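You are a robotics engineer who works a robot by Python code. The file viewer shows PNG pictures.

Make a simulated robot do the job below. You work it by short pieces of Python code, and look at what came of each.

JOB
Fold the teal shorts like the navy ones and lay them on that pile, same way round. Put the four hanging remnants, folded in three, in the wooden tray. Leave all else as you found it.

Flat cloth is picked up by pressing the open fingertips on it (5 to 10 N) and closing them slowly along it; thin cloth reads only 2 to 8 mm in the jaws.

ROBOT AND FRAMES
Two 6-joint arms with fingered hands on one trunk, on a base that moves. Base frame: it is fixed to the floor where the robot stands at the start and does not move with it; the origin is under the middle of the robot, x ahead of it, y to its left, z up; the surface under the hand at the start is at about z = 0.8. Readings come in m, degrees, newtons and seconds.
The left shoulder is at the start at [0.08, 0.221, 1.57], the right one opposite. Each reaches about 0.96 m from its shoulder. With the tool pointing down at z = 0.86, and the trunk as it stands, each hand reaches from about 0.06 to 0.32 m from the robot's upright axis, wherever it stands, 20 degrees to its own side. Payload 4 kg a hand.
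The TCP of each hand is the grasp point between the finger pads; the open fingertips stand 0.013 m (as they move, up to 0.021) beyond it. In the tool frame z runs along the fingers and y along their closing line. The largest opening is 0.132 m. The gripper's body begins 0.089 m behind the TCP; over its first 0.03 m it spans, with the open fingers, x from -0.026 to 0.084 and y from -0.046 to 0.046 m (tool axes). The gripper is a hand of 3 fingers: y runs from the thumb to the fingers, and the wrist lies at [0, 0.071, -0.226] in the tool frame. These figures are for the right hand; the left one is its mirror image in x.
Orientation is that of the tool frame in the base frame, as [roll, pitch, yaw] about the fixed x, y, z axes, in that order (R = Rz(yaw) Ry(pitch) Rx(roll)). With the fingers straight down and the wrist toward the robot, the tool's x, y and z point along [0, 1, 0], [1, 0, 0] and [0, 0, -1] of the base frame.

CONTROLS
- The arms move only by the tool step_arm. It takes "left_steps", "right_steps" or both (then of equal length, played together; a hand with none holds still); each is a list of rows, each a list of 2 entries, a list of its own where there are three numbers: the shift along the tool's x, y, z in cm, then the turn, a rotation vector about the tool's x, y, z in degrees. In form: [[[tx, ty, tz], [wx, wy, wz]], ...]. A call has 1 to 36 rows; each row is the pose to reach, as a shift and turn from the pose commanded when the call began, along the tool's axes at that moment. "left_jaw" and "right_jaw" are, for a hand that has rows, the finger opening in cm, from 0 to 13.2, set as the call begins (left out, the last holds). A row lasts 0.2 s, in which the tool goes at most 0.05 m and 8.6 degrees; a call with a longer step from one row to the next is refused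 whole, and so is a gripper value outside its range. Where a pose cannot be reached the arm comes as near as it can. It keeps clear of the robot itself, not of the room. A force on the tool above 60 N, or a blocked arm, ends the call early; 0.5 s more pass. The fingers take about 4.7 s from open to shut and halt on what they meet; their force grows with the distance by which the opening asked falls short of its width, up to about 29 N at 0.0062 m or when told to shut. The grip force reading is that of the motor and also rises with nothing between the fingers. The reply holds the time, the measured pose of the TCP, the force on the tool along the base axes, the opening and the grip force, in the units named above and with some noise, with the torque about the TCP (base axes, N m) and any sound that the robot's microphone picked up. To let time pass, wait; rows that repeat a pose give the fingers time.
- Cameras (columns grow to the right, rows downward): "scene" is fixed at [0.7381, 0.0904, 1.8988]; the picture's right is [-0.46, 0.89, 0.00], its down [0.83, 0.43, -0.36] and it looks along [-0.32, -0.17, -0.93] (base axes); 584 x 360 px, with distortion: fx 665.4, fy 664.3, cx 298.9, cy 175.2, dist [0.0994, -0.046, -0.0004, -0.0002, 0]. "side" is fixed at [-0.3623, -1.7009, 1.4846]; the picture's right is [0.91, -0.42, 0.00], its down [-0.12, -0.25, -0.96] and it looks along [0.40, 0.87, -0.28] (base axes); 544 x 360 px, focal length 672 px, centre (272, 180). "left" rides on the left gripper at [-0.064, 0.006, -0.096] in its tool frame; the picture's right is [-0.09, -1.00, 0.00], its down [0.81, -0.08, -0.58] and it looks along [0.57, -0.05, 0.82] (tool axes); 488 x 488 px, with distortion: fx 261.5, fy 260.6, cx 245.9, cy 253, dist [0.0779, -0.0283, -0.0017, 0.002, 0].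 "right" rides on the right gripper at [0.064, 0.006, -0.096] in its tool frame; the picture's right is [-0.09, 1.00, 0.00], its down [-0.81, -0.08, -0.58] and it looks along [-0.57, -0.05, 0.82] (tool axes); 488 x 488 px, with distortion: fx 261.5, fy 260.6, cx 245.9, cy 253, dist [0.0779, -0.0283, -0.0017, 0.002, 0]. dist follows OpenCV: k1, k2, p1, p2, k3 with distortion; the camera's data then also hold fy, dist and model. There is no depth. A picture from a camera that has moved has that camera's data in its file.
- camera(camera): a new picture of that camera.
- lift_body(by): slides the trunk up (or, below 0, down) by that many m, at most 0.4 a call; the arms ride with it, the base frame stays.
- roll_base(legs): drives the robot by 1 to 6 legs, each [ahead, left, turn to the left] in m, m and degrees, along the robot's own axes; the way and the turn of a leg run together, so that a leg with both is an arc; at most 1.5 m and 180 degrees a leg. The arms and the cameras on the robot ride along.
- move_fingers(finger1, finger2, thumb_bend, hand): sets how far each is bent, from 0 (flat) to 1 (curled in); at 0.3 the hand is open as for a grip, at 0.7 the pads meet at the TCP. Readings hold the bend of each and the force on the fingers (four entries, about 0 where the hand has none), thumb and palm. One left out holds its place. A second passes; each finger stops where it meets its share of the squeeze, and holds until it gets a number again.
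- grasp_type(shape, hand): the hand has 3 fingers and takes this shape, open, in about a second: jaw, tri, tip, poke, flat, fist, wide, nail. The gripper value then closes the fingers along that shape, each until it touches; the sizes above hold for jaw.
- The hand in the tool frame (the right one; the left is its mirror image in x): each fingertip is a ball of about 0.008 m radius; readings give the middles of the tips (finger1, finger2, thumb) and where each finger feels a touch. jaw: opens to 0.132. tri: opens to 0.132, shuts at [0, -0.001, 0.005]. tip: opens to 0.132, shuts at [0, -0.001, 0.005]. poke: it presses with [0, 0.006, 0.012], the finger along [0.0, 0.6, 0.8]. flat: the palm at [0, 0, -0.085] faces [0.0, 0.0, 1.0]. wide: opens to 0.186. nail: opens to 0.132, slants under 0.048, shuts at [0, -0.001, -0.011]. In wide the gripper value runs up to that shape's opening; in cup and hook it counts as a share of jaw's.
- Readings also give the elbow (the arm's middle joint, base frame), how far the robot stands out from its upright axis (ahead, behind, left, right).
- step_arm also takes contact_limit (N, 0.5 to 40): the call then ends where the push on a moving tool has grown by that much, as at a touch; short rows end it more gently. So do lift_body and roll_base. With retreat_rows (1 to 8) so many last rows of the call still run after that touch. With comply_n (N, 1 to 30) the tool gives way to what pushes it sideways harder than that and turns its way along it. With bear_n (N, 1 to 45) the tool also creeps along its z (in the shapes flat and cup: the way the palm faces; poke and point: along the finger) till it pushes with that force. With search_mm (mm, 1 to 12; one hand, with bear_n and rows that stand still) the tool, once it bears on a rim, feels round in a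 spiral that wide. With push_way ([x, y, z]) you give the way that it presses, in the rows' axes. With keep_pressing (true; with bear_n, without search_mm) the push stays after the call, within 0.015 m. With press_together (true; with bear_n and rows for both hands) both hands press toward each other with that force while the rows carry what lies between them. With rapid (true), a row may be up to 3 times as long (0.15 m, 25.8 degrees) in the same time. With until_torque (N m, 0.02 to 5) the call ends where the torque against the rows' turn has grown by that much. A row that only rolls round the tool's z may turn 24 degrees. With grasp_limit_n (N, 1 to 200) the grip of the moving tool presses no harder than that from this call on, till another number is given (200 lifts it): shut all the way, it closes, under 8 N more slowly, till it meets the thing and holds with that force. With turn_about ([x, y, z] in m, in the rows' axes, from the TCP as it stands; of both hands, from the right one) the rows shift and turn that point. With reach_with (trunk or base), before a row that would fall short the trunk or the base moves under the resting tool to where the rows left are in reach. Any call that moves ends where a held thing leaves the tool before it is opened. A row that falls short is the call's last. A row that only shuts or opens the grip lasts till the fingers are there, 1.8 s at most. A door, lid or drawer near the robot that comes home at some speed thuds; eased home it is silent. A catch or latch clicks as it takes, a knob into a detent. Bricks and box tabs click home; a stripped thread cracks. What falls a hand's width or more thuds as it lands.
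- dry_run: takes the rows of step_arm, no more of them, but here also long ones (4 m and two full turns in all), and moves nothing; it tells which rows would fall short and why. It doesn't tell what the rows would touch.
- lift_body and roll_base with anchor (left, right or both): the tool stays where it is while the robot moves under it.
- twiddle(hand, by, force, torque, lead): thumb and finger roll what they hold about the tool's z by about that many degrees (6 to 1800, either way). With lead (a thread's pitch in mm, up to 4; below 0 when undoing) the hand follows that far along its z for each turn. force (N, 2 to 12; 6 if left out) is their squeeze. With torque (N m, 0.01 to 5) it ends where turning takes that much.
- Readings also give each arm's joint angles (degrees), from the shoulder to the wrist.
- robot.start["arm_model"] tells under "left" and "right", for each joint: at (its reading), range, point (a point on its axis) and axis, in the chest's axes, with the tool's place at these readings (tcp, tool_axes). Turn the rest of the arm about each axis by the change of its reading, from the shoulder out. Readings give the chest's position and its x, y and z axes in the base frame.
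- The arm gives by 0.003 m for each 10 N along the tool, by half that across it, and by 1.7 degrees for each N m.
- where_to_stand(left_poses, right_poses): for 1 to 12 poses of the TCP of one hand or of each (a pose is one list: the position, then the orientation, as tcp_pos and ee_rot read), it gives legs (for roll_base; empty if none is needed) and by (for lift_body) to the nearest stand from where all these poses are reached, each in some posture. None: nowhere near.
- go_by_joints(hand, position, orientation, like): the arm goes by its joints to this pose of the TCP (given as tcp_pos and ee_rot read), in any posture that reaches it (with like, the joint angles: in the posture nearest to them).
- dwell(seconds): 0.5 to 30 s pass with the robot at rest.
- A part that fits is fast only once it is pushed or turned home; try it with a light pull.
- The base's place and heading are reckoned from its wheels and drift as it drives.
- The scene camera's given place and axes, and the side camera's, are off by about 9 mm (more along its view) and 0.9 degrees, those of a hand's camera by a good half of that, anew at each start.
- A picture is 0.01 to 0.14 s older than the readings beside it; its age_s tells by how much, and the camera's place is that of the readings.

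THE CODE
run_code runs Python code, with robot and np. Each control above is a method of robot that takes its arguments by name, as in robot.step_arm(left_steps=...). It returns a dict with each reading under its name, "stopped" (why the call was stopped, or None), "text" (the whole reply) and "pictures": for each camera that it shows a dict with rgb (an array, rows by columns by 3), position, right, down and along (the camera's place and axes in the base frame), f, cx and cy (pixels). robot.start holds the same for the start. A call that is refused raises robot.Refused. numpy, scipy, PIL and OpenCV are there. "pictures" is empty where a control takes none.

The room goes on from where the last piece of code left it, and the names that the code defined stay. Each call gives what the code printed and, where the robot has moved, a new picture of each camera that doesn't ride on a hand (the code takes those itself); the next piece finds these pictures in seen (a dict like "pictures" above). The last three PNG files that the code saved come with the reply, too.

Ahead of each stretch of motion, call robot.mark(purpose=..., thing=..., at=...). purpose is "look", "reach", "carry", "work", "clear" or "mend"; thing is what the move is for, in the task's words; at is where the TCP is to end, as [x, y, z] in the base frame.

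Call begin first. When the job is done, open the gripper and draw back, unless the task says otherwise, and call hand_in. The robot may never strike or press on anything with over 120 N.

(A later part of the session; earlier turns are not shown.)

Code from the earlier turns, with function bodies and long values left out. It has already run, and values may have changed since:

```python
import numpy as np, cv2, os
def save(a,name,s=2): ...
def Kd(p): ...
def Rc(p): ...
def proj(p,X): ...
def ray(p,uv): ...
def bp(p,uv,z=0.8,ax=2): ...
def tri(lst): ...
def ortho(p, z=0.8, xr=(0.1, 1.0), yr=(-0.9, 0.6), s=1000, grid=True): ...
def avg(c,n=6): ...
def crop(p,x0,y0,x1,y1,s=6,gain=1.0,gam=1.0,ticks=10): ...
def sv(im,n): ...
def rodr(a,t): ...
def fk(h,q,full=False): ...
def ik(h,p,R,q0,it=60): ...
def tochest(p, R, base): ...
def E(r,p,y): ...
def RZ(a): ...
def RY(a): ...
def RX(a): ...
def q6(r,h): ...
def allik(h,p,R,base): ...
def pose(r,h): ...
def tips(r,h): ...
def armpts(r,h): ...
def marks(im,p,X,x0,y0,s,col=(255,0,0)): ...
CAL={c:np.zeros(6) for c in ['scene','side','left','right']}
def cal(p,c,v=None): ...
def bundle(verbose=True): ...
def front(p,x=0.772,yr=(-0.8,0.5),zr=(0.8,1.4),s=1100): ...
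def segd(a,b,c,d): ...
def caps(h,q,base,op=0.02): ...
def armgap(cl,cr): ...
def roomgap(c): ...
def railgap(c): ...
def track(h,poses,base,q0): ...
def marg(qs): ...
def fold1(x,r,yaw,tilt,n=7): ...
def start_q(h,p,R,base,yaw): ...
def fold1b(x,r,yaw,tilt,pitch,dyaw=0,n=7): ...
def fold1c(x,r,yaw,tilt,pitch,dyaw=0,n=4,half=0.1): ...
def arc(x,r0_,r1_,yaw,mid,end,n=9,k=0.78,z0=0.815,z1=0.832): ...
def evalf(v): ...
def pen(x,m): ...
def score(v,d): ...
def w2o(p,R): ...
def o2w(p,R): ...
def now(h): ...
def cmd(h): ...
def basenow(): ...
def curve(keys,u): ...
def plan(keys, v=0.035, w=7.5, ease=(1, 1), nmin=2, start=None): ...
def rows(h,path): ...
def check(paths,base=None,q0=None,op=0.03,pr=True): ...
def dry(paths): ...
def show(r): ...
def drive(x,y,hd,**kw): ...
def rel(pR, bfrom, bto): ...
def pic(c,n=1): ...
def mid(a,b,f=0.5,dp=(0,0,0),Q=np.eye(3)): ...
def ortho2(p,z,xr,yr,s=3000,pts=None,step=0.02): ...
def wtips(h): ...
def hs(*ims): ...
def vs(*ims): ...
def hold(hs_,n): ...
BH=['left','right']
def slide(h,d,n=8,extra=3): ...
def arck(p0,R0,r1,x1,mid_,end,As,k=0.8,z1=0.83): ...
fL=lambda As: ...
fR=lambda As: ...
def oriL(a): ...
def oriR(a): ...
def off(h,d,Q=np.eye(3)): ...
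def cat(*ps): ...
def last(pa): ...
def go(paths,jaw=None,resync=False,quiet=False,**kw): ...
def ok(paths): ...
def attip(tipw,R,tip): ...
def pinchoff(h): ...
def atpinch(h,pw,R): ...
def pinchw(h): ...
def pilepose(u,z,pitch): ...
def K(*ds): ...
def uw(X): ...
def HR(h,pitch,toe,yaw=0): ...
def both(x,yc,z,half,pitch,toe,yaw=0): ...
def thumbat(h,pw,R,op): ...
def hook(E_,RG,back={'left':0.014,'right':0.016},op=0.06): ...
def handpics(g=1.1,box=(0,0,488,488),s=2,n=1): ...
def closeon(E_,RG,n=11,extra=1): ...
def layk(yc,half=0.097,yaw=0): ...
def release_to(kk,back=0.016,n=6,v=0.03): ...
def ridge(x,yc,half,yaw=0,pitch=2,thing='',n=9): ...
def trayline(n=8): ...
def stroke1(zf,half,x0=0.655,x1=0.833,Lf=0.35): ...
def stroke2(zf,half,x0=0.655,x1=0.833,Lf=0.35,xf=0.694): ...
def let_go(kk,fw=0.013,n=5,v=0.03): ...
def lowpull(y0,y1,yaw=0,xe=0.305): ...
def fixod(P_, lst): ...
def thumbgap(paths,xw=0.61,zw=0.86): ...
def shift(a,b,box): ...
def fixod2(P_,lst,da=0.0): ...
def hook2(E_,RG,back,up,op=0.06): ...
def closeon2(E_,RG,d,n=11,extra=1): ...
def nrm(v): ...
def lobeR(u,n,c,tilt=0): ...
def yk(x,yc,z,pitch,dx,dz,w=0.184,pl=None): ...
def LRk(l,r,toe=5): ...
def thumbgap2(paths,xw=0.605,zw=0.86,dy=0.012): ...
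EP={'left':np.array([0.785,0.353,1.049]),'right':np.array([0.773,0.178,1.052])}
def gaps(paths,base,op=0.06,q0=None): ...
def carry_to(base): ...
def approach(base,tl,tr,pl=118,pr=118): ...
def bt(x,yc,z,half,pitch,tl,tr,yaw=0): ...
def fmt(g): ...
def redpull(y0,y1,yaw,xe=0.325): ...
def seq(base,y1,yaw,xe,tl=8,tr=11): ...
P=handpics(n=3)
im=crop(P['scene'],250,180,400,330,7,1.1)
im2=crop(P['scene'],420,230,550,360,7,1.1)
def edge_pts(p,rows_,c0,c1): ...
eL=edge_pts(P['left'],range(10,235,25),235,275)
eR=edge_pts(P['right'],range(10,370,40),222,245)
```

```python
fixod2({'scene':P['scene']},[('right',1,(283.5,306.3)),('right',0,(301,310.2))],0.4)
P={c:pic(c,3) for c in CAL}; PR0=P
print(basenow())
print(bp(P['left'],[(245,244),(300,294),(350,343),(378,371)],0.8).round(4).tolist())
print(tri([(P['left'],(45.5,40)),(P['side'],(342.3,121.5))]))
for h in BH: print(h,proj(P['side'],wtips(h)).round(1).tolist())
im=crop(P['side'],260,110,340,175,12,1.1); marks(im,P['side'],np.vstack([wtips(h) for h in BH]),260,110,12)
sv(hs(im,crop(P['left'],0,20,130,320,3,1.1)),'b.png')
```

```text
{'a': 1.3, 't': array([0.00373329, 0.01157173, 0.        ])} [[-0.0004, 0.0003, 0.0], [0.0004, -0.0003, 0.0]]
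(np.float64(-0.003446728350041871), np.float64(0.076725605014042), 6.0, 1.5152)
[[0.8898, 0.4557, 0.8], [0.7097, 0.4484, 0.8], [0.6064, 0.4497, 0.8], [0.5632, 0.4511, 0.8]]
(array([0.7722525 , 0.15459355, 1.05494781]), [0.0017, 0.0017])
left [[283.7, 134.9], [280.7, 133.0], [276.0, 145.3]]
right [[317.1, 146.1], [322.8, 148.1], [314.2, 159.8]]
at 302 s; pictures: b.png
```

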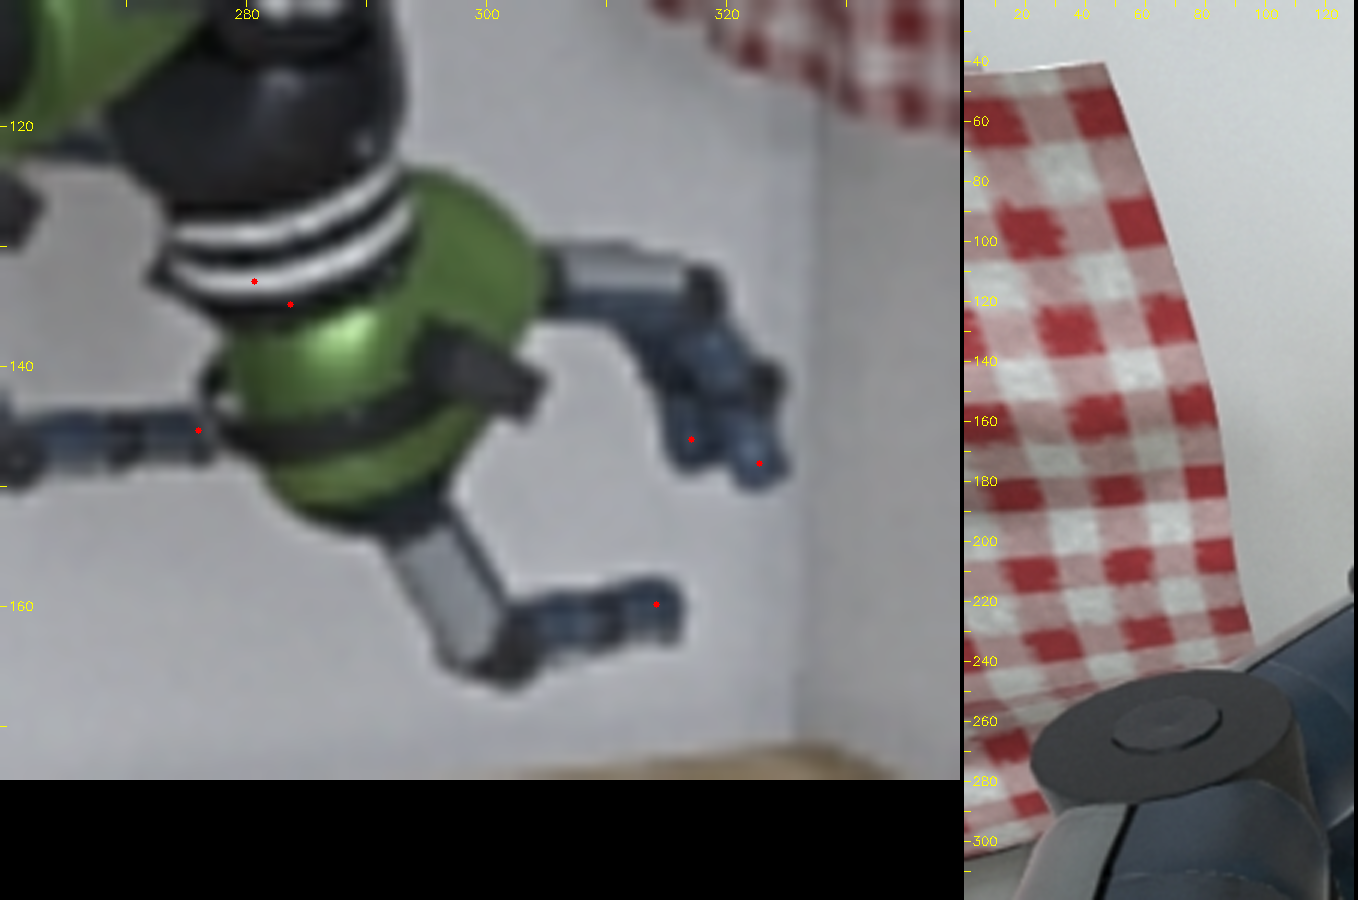

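```python
RG={'left':HR('left',118,7),'right':HR('right',118,12)}
pre={'left':(np.array([0.672,0.350,1.047]),RG['left']),'right':(np.array([0.667,0.157,1.047]),RG['right'])}
pa=plan(K(pre),v=0.032,w=6)
print(fmt(gaps(pa,basenow())[0])); check(pa,op=0.06)
assert ok(pa)
go(pa,jaw=6)
P=handpics(n=3)
im=crop(P['side'],260,70,380,160,10,1.1); marks(im,P['side'],np.vstack([wtips(h) for h in BH]),260,70,10); sv(im,'b.png')
```

```text
{'err': 0.0002, 'wall': 0.028, 'arm': 0.046, 'marg': [35, 35], 'q5': [15, 22], 'elb': [64, 59], 'dq': [33, 25]}
left n 12 err 0.0001 margin 35 |q5|min 15 elbow min 64 max dq 33 end [5.0, 7.0, 64.0, 108.0, -18.0, -113.0]
right n 12 err 0.0002 margin 35 |q5|min 22 elbow min 59 max dq 25 end [-30.0, 11.0, 59.0, -105.0, -24.0, 112.0]
armgap 0.046 room 0.024 rail 0.059
t 305.5 stopped None base [-0.0057, 0.0656, 4.7] chest z 1.5152
  left [0.6726, 0.351, 1.047] [61.8, 0.1, 81.5] F [2.6, 2.3, -3.4] w 0.0601 gf 0.1 ff [0.0, 0.1, 0.1, 0.1, 0.1, 0.0] tips [[-0.0122, 0.0383, 0.0051], [0.0121, 0.0378, 0.0054], [0.0005, -0.0386, 0.0036]] q [5.0, 7.0, 65.0, 108.0, -19.0, -113.0]
  right [0.6676, 0.1584, 1.0476] [62.0, 0.0, 100.6] F [-6.4, 1.1, 2.0] w 0.0601 gf 0.0 ff [0.0, 0.2, 0.0, 0.1, 0.0, 0.0] tips [[0.0114, 0.0375, 0.005], [-0.0112, 0.0373, 0.0043], [-0.0001, -0.0392, 0.0043]] q [-30.0, 11.0, 60.0, -104.0, -24.0, 111.0]
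   ["left joints allow a turn about the tool's z of: [0.0, -80.0]", "right joints allow a turn about the tool's z of: [10.0, -60.0]"]
at 306 s; pictures: scene, side, a.png, b.png
```

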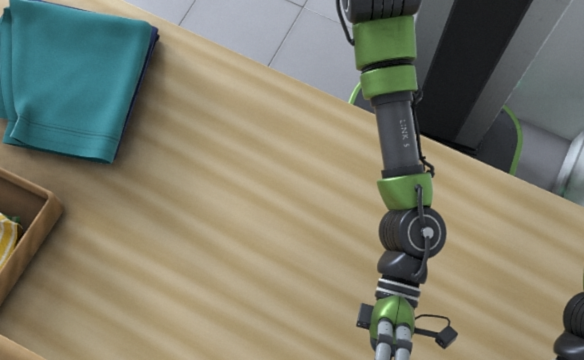

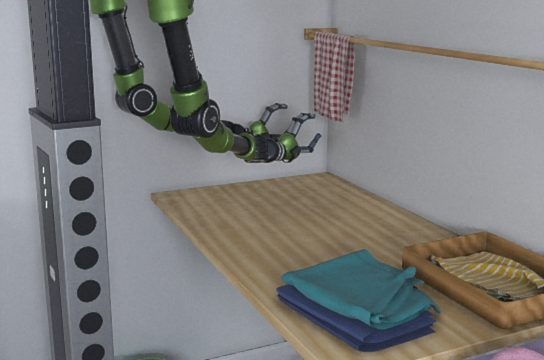

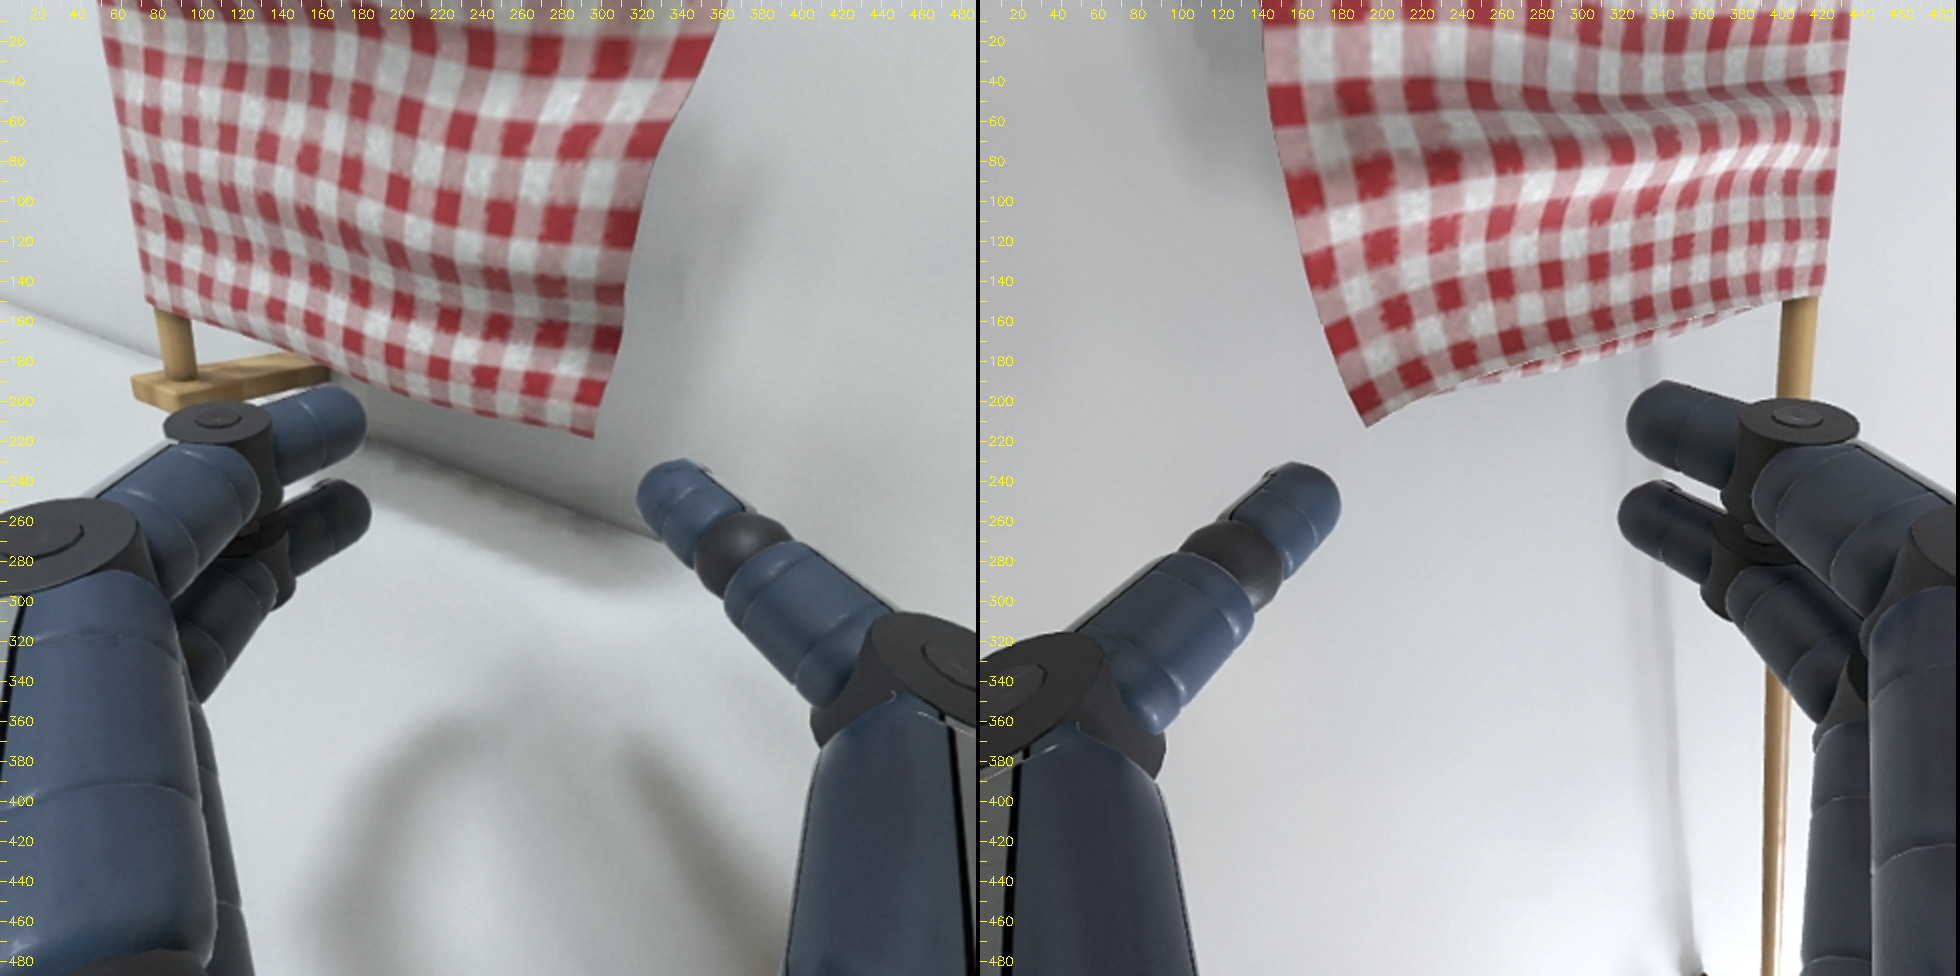

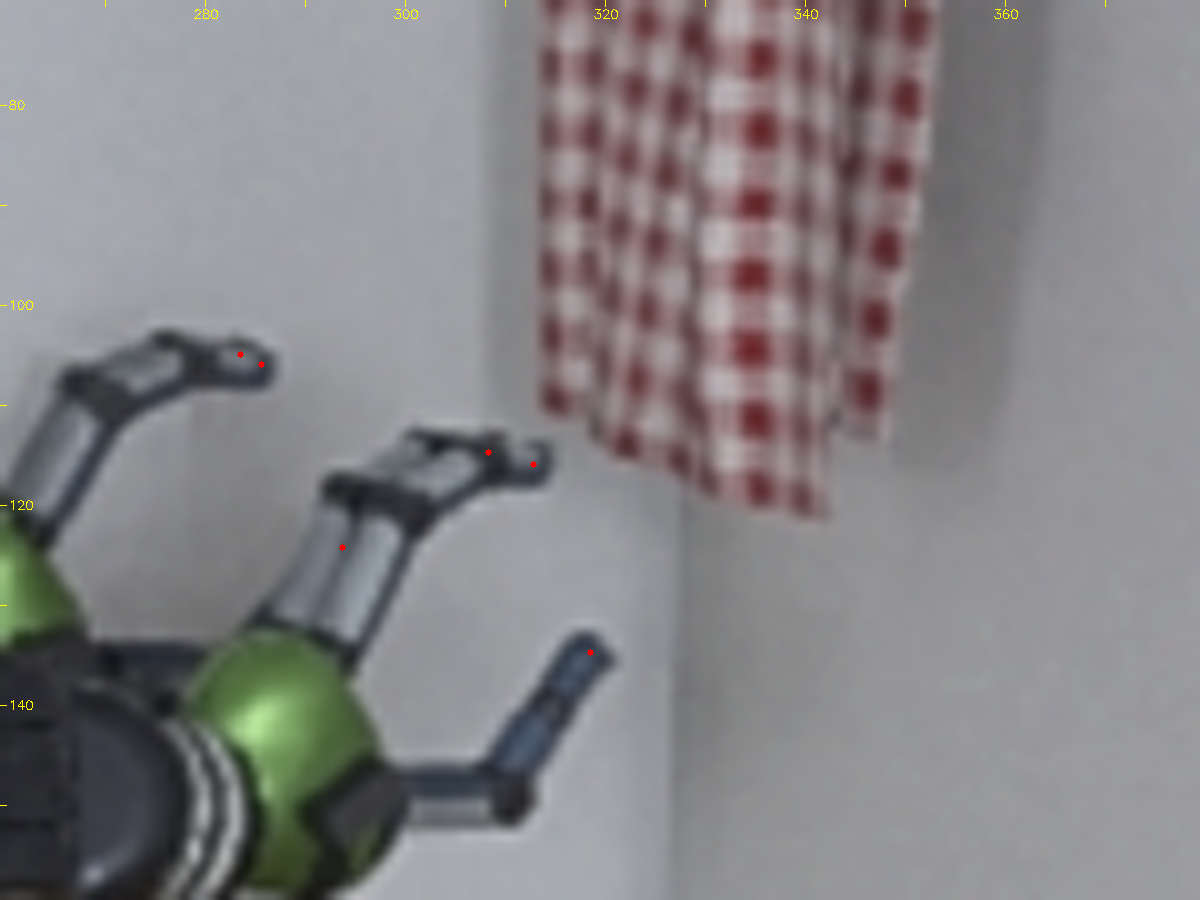

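```python
cL=tri([(P['left'],(296,218.5)),(P['side'],(313.6,110.7))]); cR=tri([(P['right'],(192,213)),(P['side'],(342.3,121.5))]); print(cL,cR)
print(tri([(P['right'],(192,213)),(PR0['left'],(46.5,40.5))]))
# second red square in from each corner
print('L2',tri([(P['left'],(302.5,188)),(P['side'],(316,111.3))]),tri([(P['left'],(310.5,163)),(P['side'],(319.3,113.2))]))
print('R2',tri([(P['right'],(184,197)),(PR0['left'],(54.5,64))]),tri([(P['right'],(177.5,181)),(PR0['left'],(63,85.5))]),tri([(P['right'],(169.5,160)),(PR0['left'],(67.5,101))]))
sv(hs(crop(P['left'],220,80,360,240,6,1.1),crop(P['right'],130,80,270,240,6,1.1)),'a.png')
```

```text
(array([0.78333157, 0.37155426, 1.05376181]), [0.0019, 0.0019]) (array([0.77327113, 0.1549752 , 1.05136047]), [0.0018, 0.0018])
(array([0.78678846, 0.15312772, 1.05431658]), [0.0025, 0.0025])
L2 (array([0.77940915, 0.34578101, 1.05522991]), [0.0008, 0.0008]) (array([0.78141898, 0.32670154, 1.05314938]), [0.0025, 0.0025])
R2 (array([0.79145133, 0.16681746, 1.05295304]), [0.0031, 0.0031]) (array([0.7890659 , 0.18041635, 1.05115457]), [0.0032, 0.0032]) (array([0.80756786, 0.19442618, 1.05211544]), [0.0015, 0.0015])
at 306 s; pictures: a.png
```

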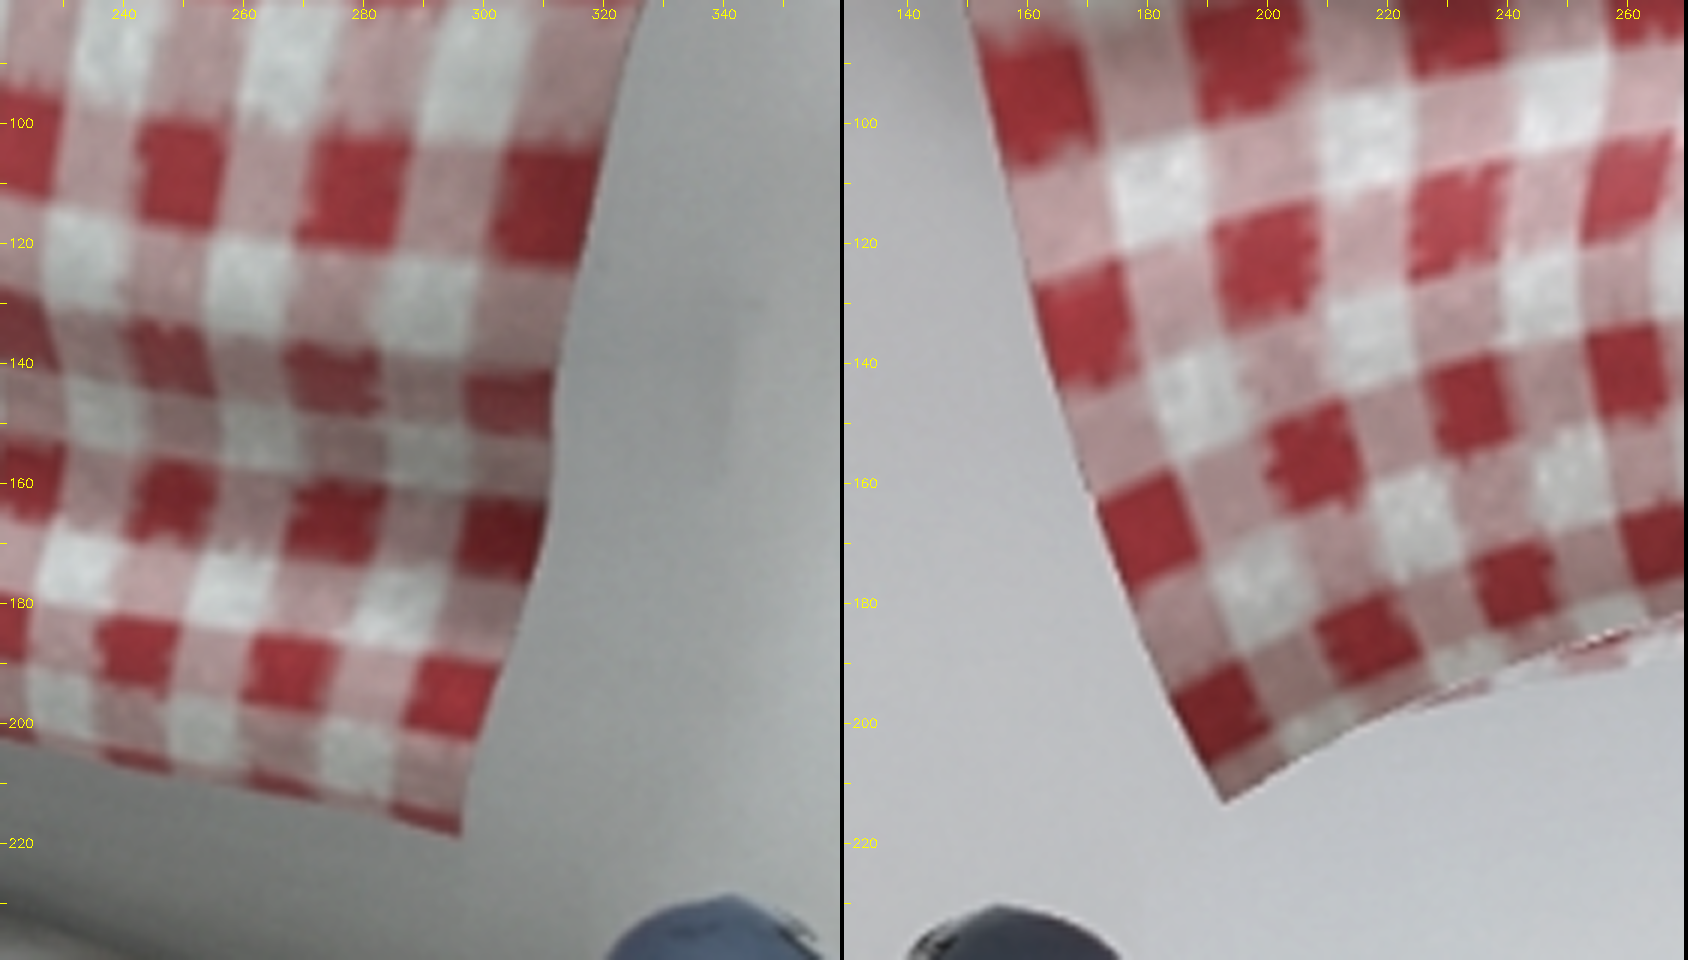

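```python
EP={'left':np.array([0.780,0.350,1.053]),'right':np.array([0.770,0.176,1.052])}
robot.mark(purpose='reach',thing='red remnant',at=[0.775,0.263,1.07])
pa=plan(hook2(EP,RG,back={'left':.015,'right':.016},up={'left':.008,'right':.008}),v=0.018)
print(fmt(gaps(pa,basenow())[0])); check(pa,op=0.06)
assert ok(pa)
go(pa)
P=handpics(n=2)
im=crop(P['side'],280,70,380,150,10,1.1); marks(im,P['side'],np.vstack([wtips(h) for h in BH]),280,70,10); sv(im,'b.png')
```

```text
{'err': 0.0002, 'wall': 0.021, 'arm': 0.035, 'marg': [39, 32], 'q5': [16, 19], 'elb': [42, 34], 'dq': [9, 8]}
left n 10 err 0.0001 margin 39 |q5|min 16 elbow min 42 max dq 9 end [3.0, 22.0, 51.0, 105.0, -16.0, -109.0]
right n 10 err 0.0002 margin 32 |q5|min 19 elbow min 34 max dq 8 end [-24.0, 26.0, 46.0, -108.0, -19.0, 113.0]
armgap 0.035 room 0.017 rail -0.020
t 308.8 stopped None base [-0.0057, 0.0656, 4.7] chest z 1.5152
  left [0.7741, 0.3533, 1.0937] [61.8, 0.2, 81.4] F [1.8, 2.2, -3.3] w 0.0601 gf 0.1 ff [0.0, 0.0, 0.0, 0.1, 0.1, 0.0] tips [[-0.0122, 0.0383, 0.0051], [0.0121, 0.0378, 0.0054], [0.0005, -0.0386, 0.0036]] q [3.0, 22.0, 52.0, 104.0, -16.0, -107.0]
  right [0.7653, 0.1733, 1.0921] [62.0, 0.0, 100.5] F [-6.3, 1.2, 1.8] w 0.0601 gf 0.0 ff [0.1, 0.0, 0.0, 0.1, 0.0, 0.0] tips [[0.0114, 0.0375, 0.005], [-0.0112, 0.0373, 0.0043], [-0.0001, -0.0392, 0.0043]] q [-25.0, 25.0, 47.0, -106.0, -19.0, 111.0]
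   ["left joints allow a turn about the tool's z of: [0.0, -50.0]", "right joints allow a turn about the tool's z of: [10.0, -40.0]"]
at 309 s; pictures: scene, side, a.png, b.png
```

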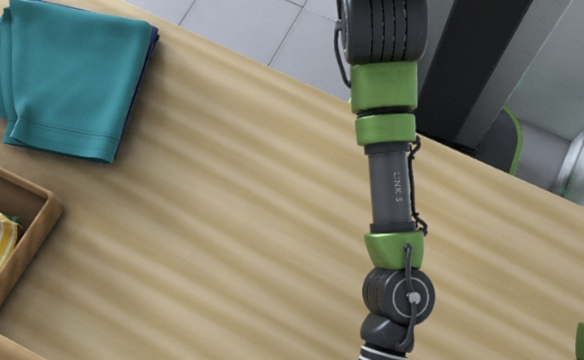

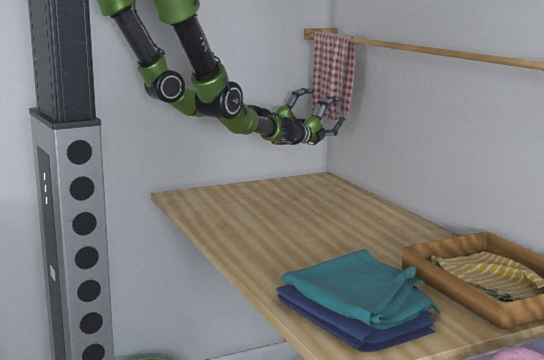

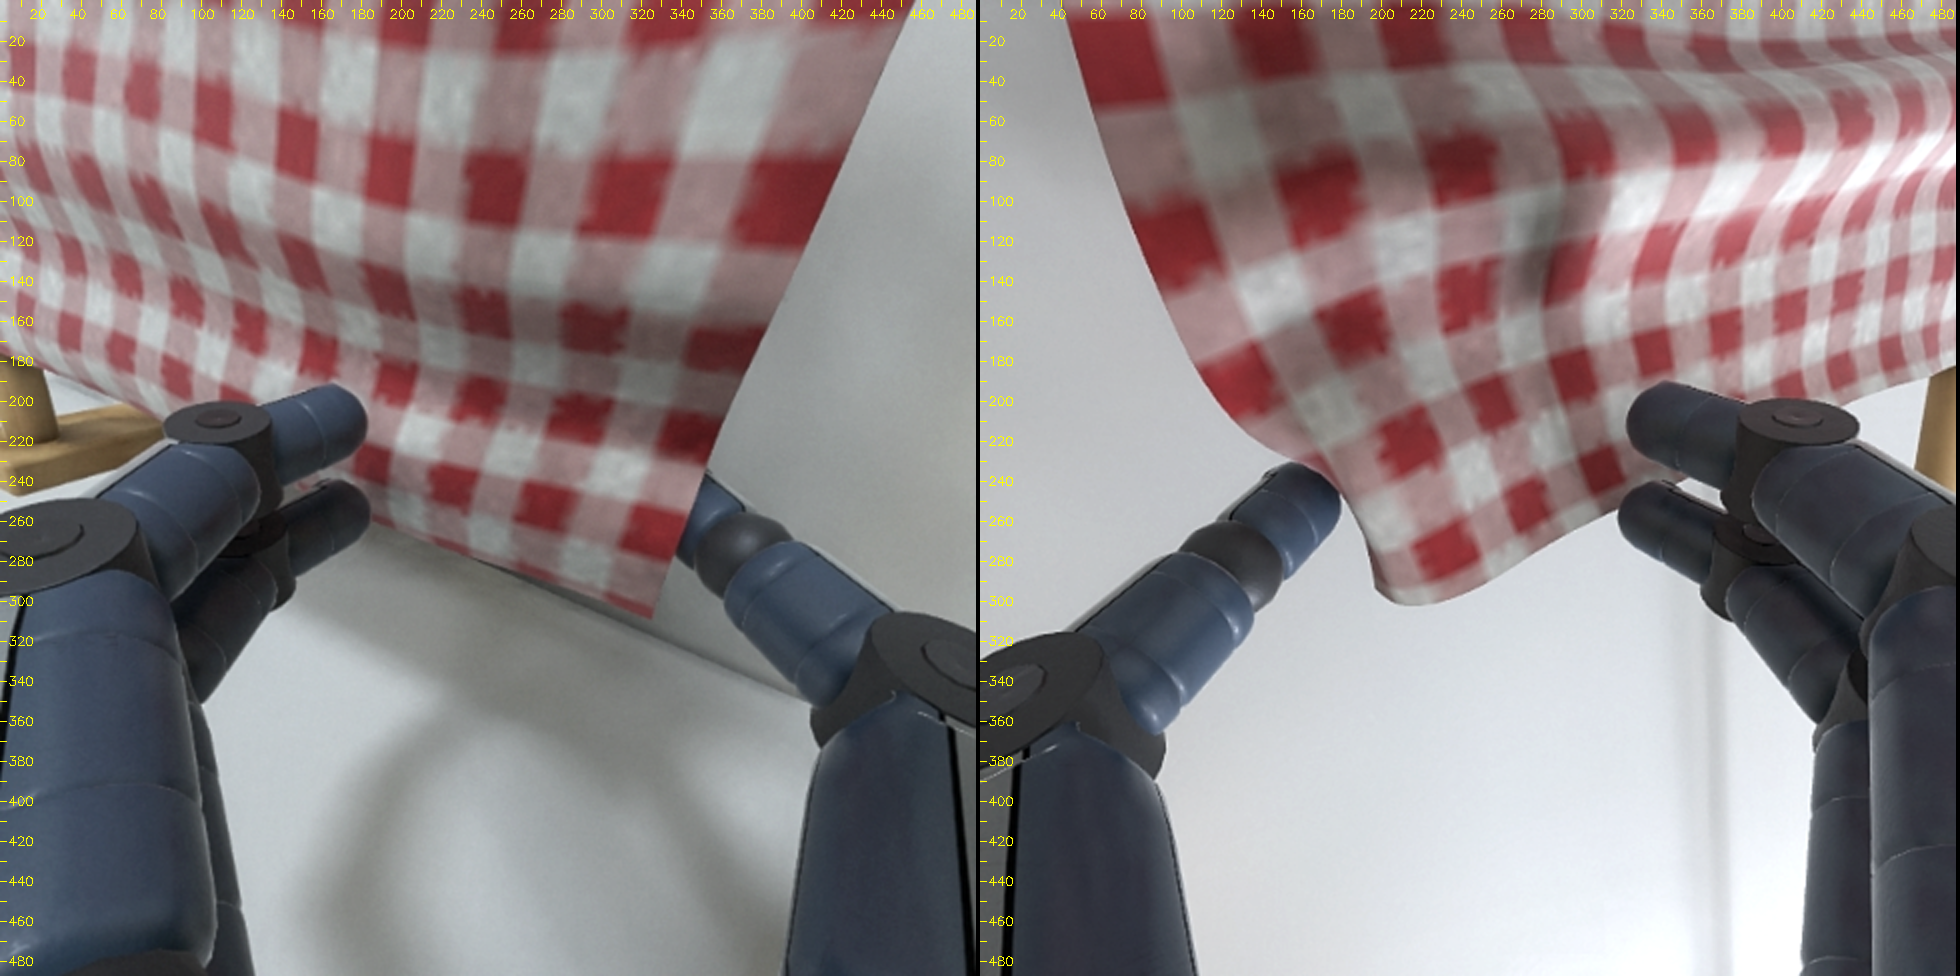

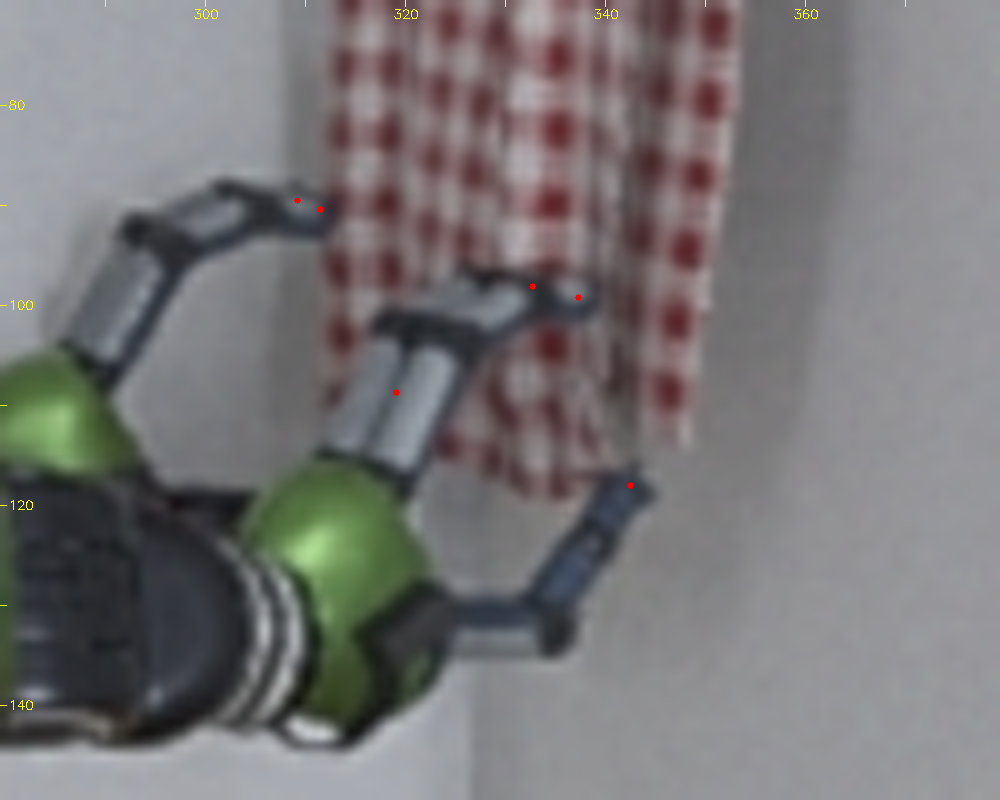

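```python
robot.mark(purpose='mend',thing='red remnant',at=[0.772,0.174,1.062])
pa=plan({'right':[thumbat('right',[0.786,0.177,1.040],RG['right'],0.06),thumbat('right',[0.792,0.178,1.031],RG['right'],0.06)]},v=0.014)
assert ok(pa)
go(pa)
P=handpics(n=3)
im=crop(P['side'],300,80,370,140,14,1.1); marks(im,P['side'],np.vstack([wtips(h) for h in BH]),300,80,14); sv(im,'b.png')
```

```text
t 311.1 stopped None base [-0.0057, 0.0656, 4.7] chest z 1.5152
  left [0.7737, 0.3531, 1.0939] [61.7, 0.1, 81.5] F [1.8, 1.9, -3.2] w 0.0601 gf 0.1 ff [0.0, 0.1, 0.1, 0.0, 0.0, 0.0] tips [[-0.0122, 0.0383, 0.0051], [0.0121, 0.0378, 0.0054], [0.0005, -0.0386, 0.0036]] q [3.0, 22.0, 52.0, 104.0, -16.0, -107.0]
  right [0.7706, 0.1741, 1.0635] [62.0, -0.1, 100.5] F [-6.2, 1.0, 1.5] w 0.0601 gf 0.0 ff [0.0, 0.0, 0.0, 0.1, 0.0, 0.0] tips [[0.0114, 0.0375, 0.005], [-0.0112, 0.0373, 0.0043], [-0.0001, -0.0392, 0.0043]] q [-24.0, 31.0, 31.0, -129.0, -24.0, 135.0]
   ["right joints allow a turn about the tool's z of: [0.0, -20.0]"]
at 311 s; pictures: scene, side, a.png, b.png
```

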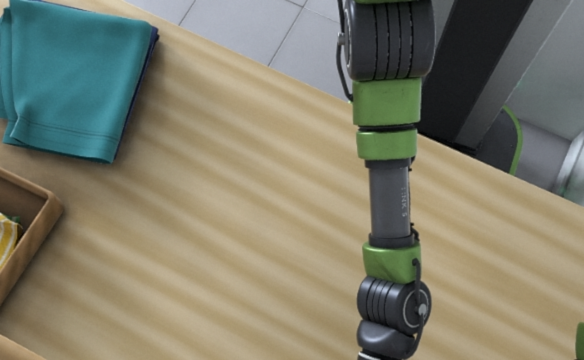

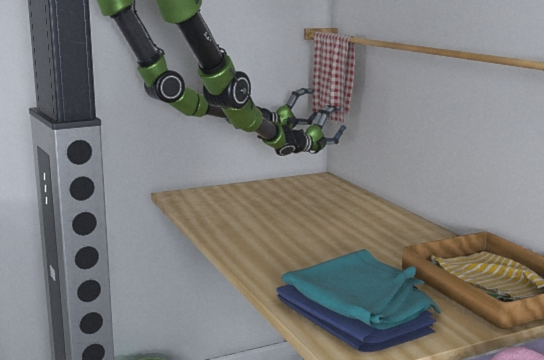

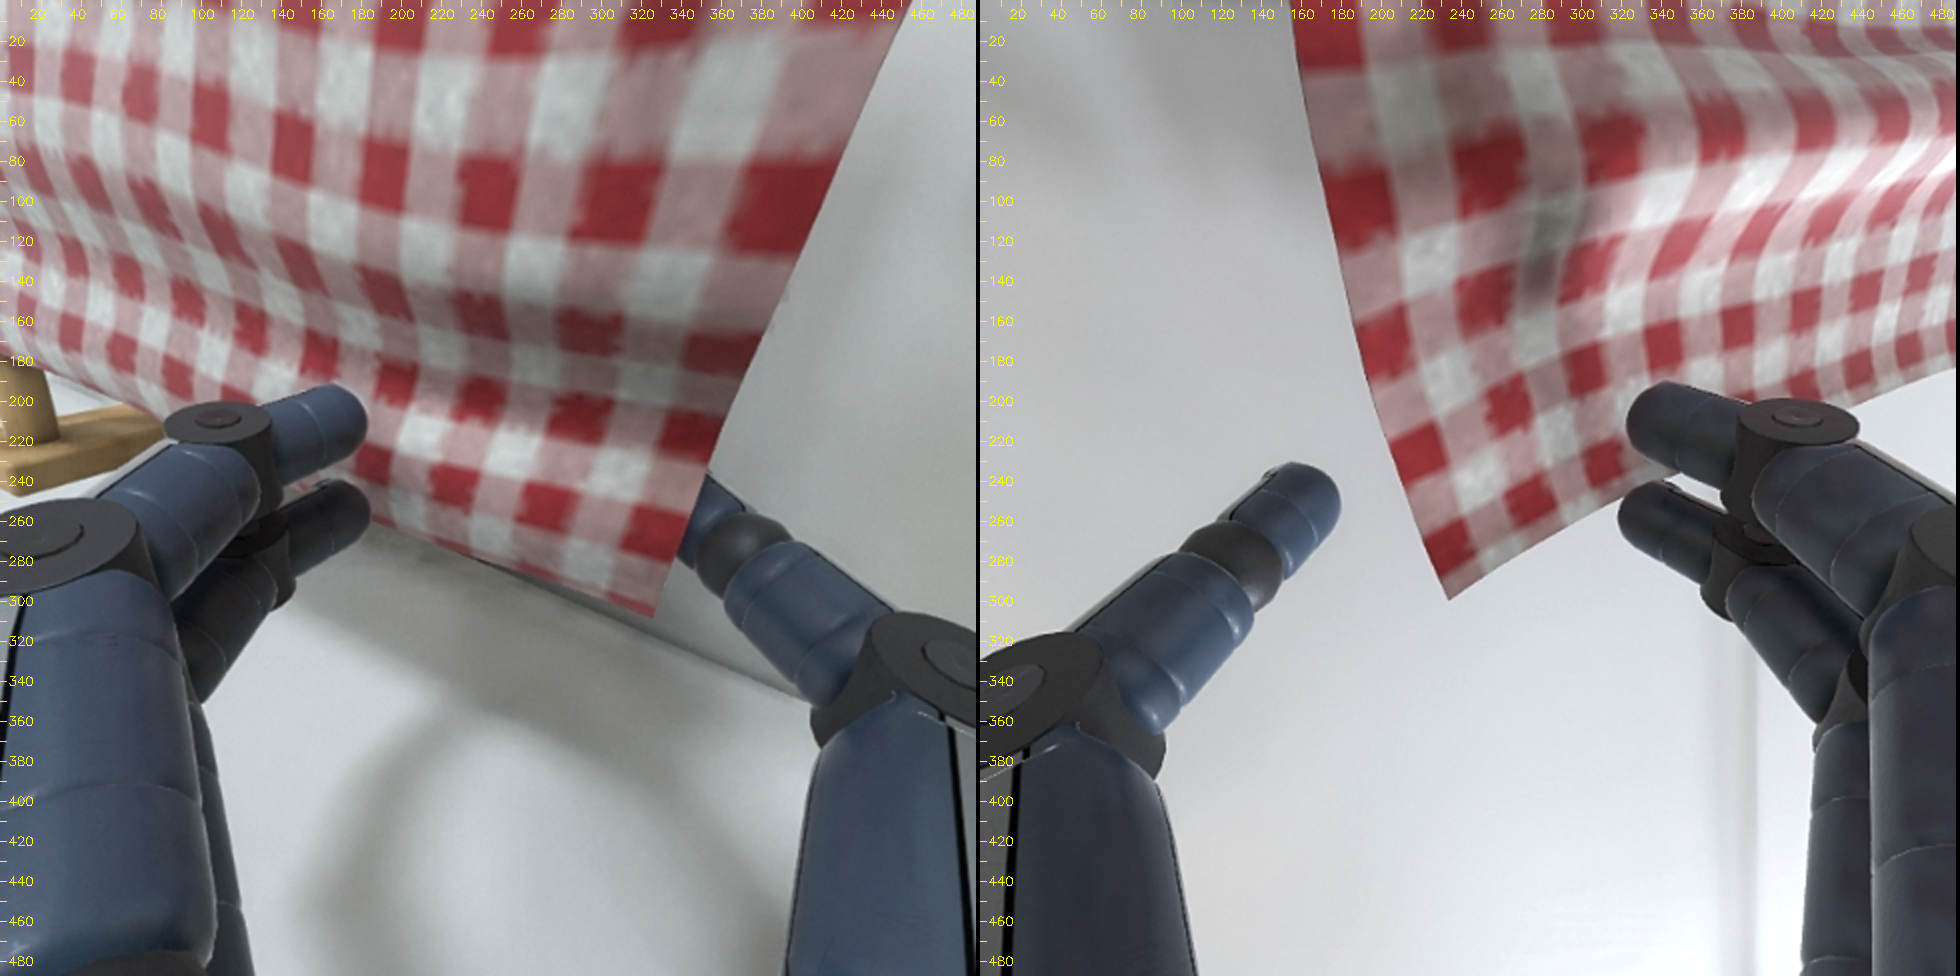

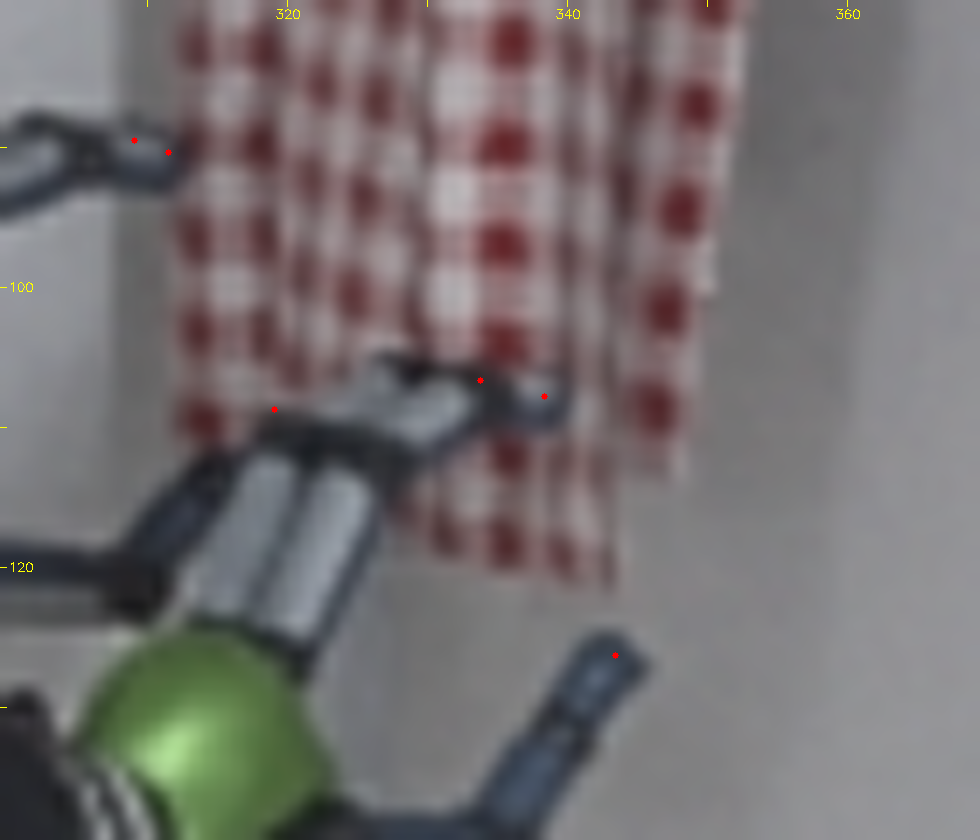

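```python
for a_,b_ in [((233.5,299.5),(343.4,121.7)),((232,281),(342.3,119.6)),((217,225),(339.5,119.2)),((201,173),(335.6,118.5)),((189,98),(331,117.8))]:
    X,e=tri([(P['right'],a_),(P['side'],b_)]); print(X.round(4),e)
print(wtips('right').round(4),P['right']['position'])
sv(crop(P['right'],140,60,380,320,4,1.15),'a.png')
```

```text
[0.7747 0.1508 1.0521] [0.001, 0.001]
[0.7762 0.1597 1.0556] [0.0027, 0.0027]
[0.7803 0.1852 1.0542] [0.0006, 0.0006]
[0.7785 0.2072 1.0526] [0.0008, 0.0008]
[0.7736 0.2303 1.0524] [0.0003, 0.0003]
[[0.7554 0.1825 1.099 ]
 [0.7595 0.1603 1.0984]
 [0.7924 0.1786 1.0309]] [0.6767867  0.21700917 1.02250274]
at 311 s; pictures: a.png
```

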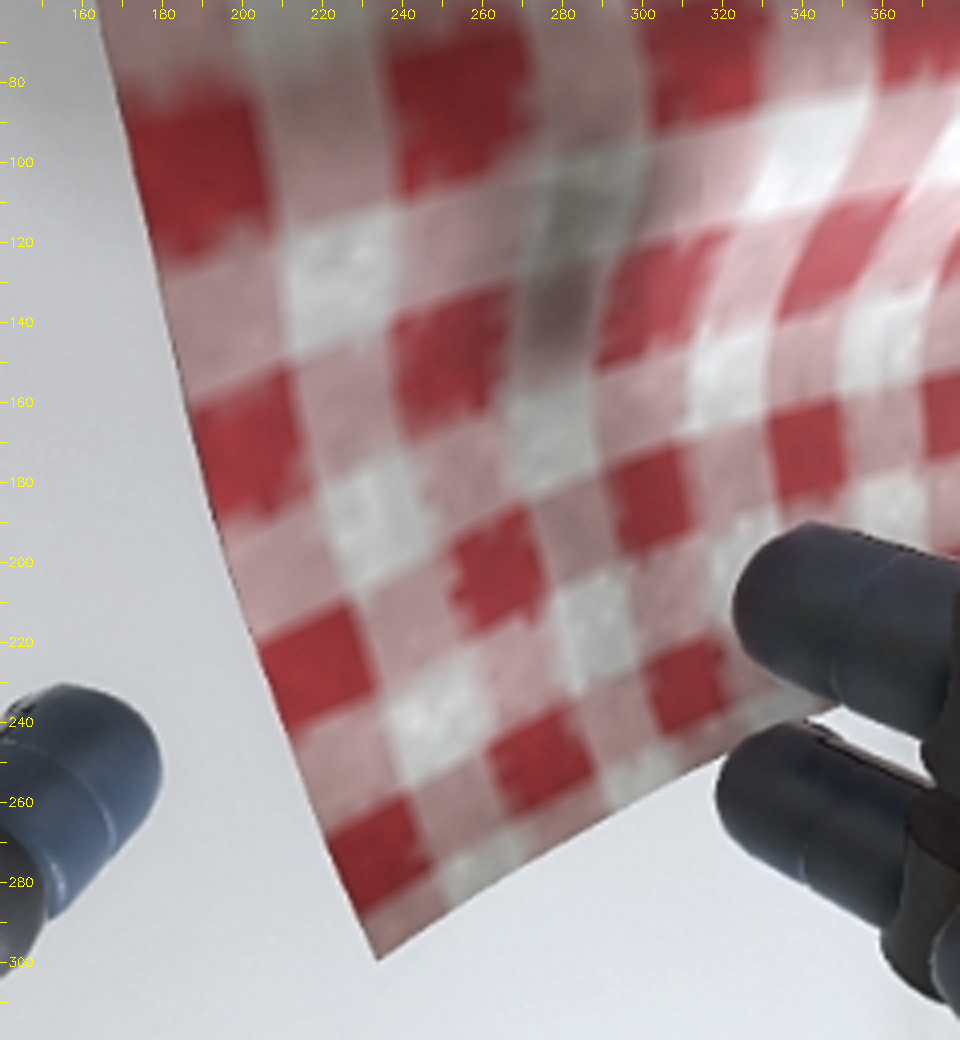

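```python
EP['right']=np.array([0.780,0.174,1.052])
pa=plan({'right':[thumbat('right',[0.797,0.175,1.040],RG['right'],0.06),thumbat('right',[0.797,0.174,1.050],RG['right'],0.06),thumbat('right',[0.795,0.174,1.060],RG['right'],0.06)]},v=0.012)
assert ok(pa)
go(pa)
P=handpics(n=2)
im=crop(P['side'],300,80,370,140,14,1.1); marks(im,P['side'],np.vstack([wtips(h) for h in BH]),300,80,14); sv(im,'b.png')
```

```text
t 312.7 stopped None base [-0.0057, 0.0656, 4.7] chest z 1.5152
  left [0.7739, 0.3532, 1.0937] [61.8, 0.1, 81.5] F [1.8, 1.9, -3.3] w 0.0601 gf 0.1 ff [0.0, 0.0, 0.0, 0.0, 0.0, 0.1] tips [[-0.0122, 0.0383, 0.0051], [0.0121, 0.0378, 0.0054], [0.0005, -0.0386, 0.0036]] q [3.0, 22.0, 52.0, 104.0, -16.0, -107.0]
  right [0.7738, 0.1709, 1.0925] [62.0, 0.0, 100.6] F [-6.3, 1.4, 1.8] w 0.0601 gf 0.1 ff [0.0, 0.0, 0.1, 0.0, 0.1, 0.0] tips [[0.0114, 0.0375, 0.005], [-0.0112, 0.0373, 0.0043], [-0.0001, -0.0392, 0.0043]] q [-24.0, 26.0, 45.0, -109.0, -19.0, 114.0]
   ["right joints allow a turn about the tool's z of: [10.0, -40.0]"]
at 313 s; pictures: scene, side, a.png, b.png
```

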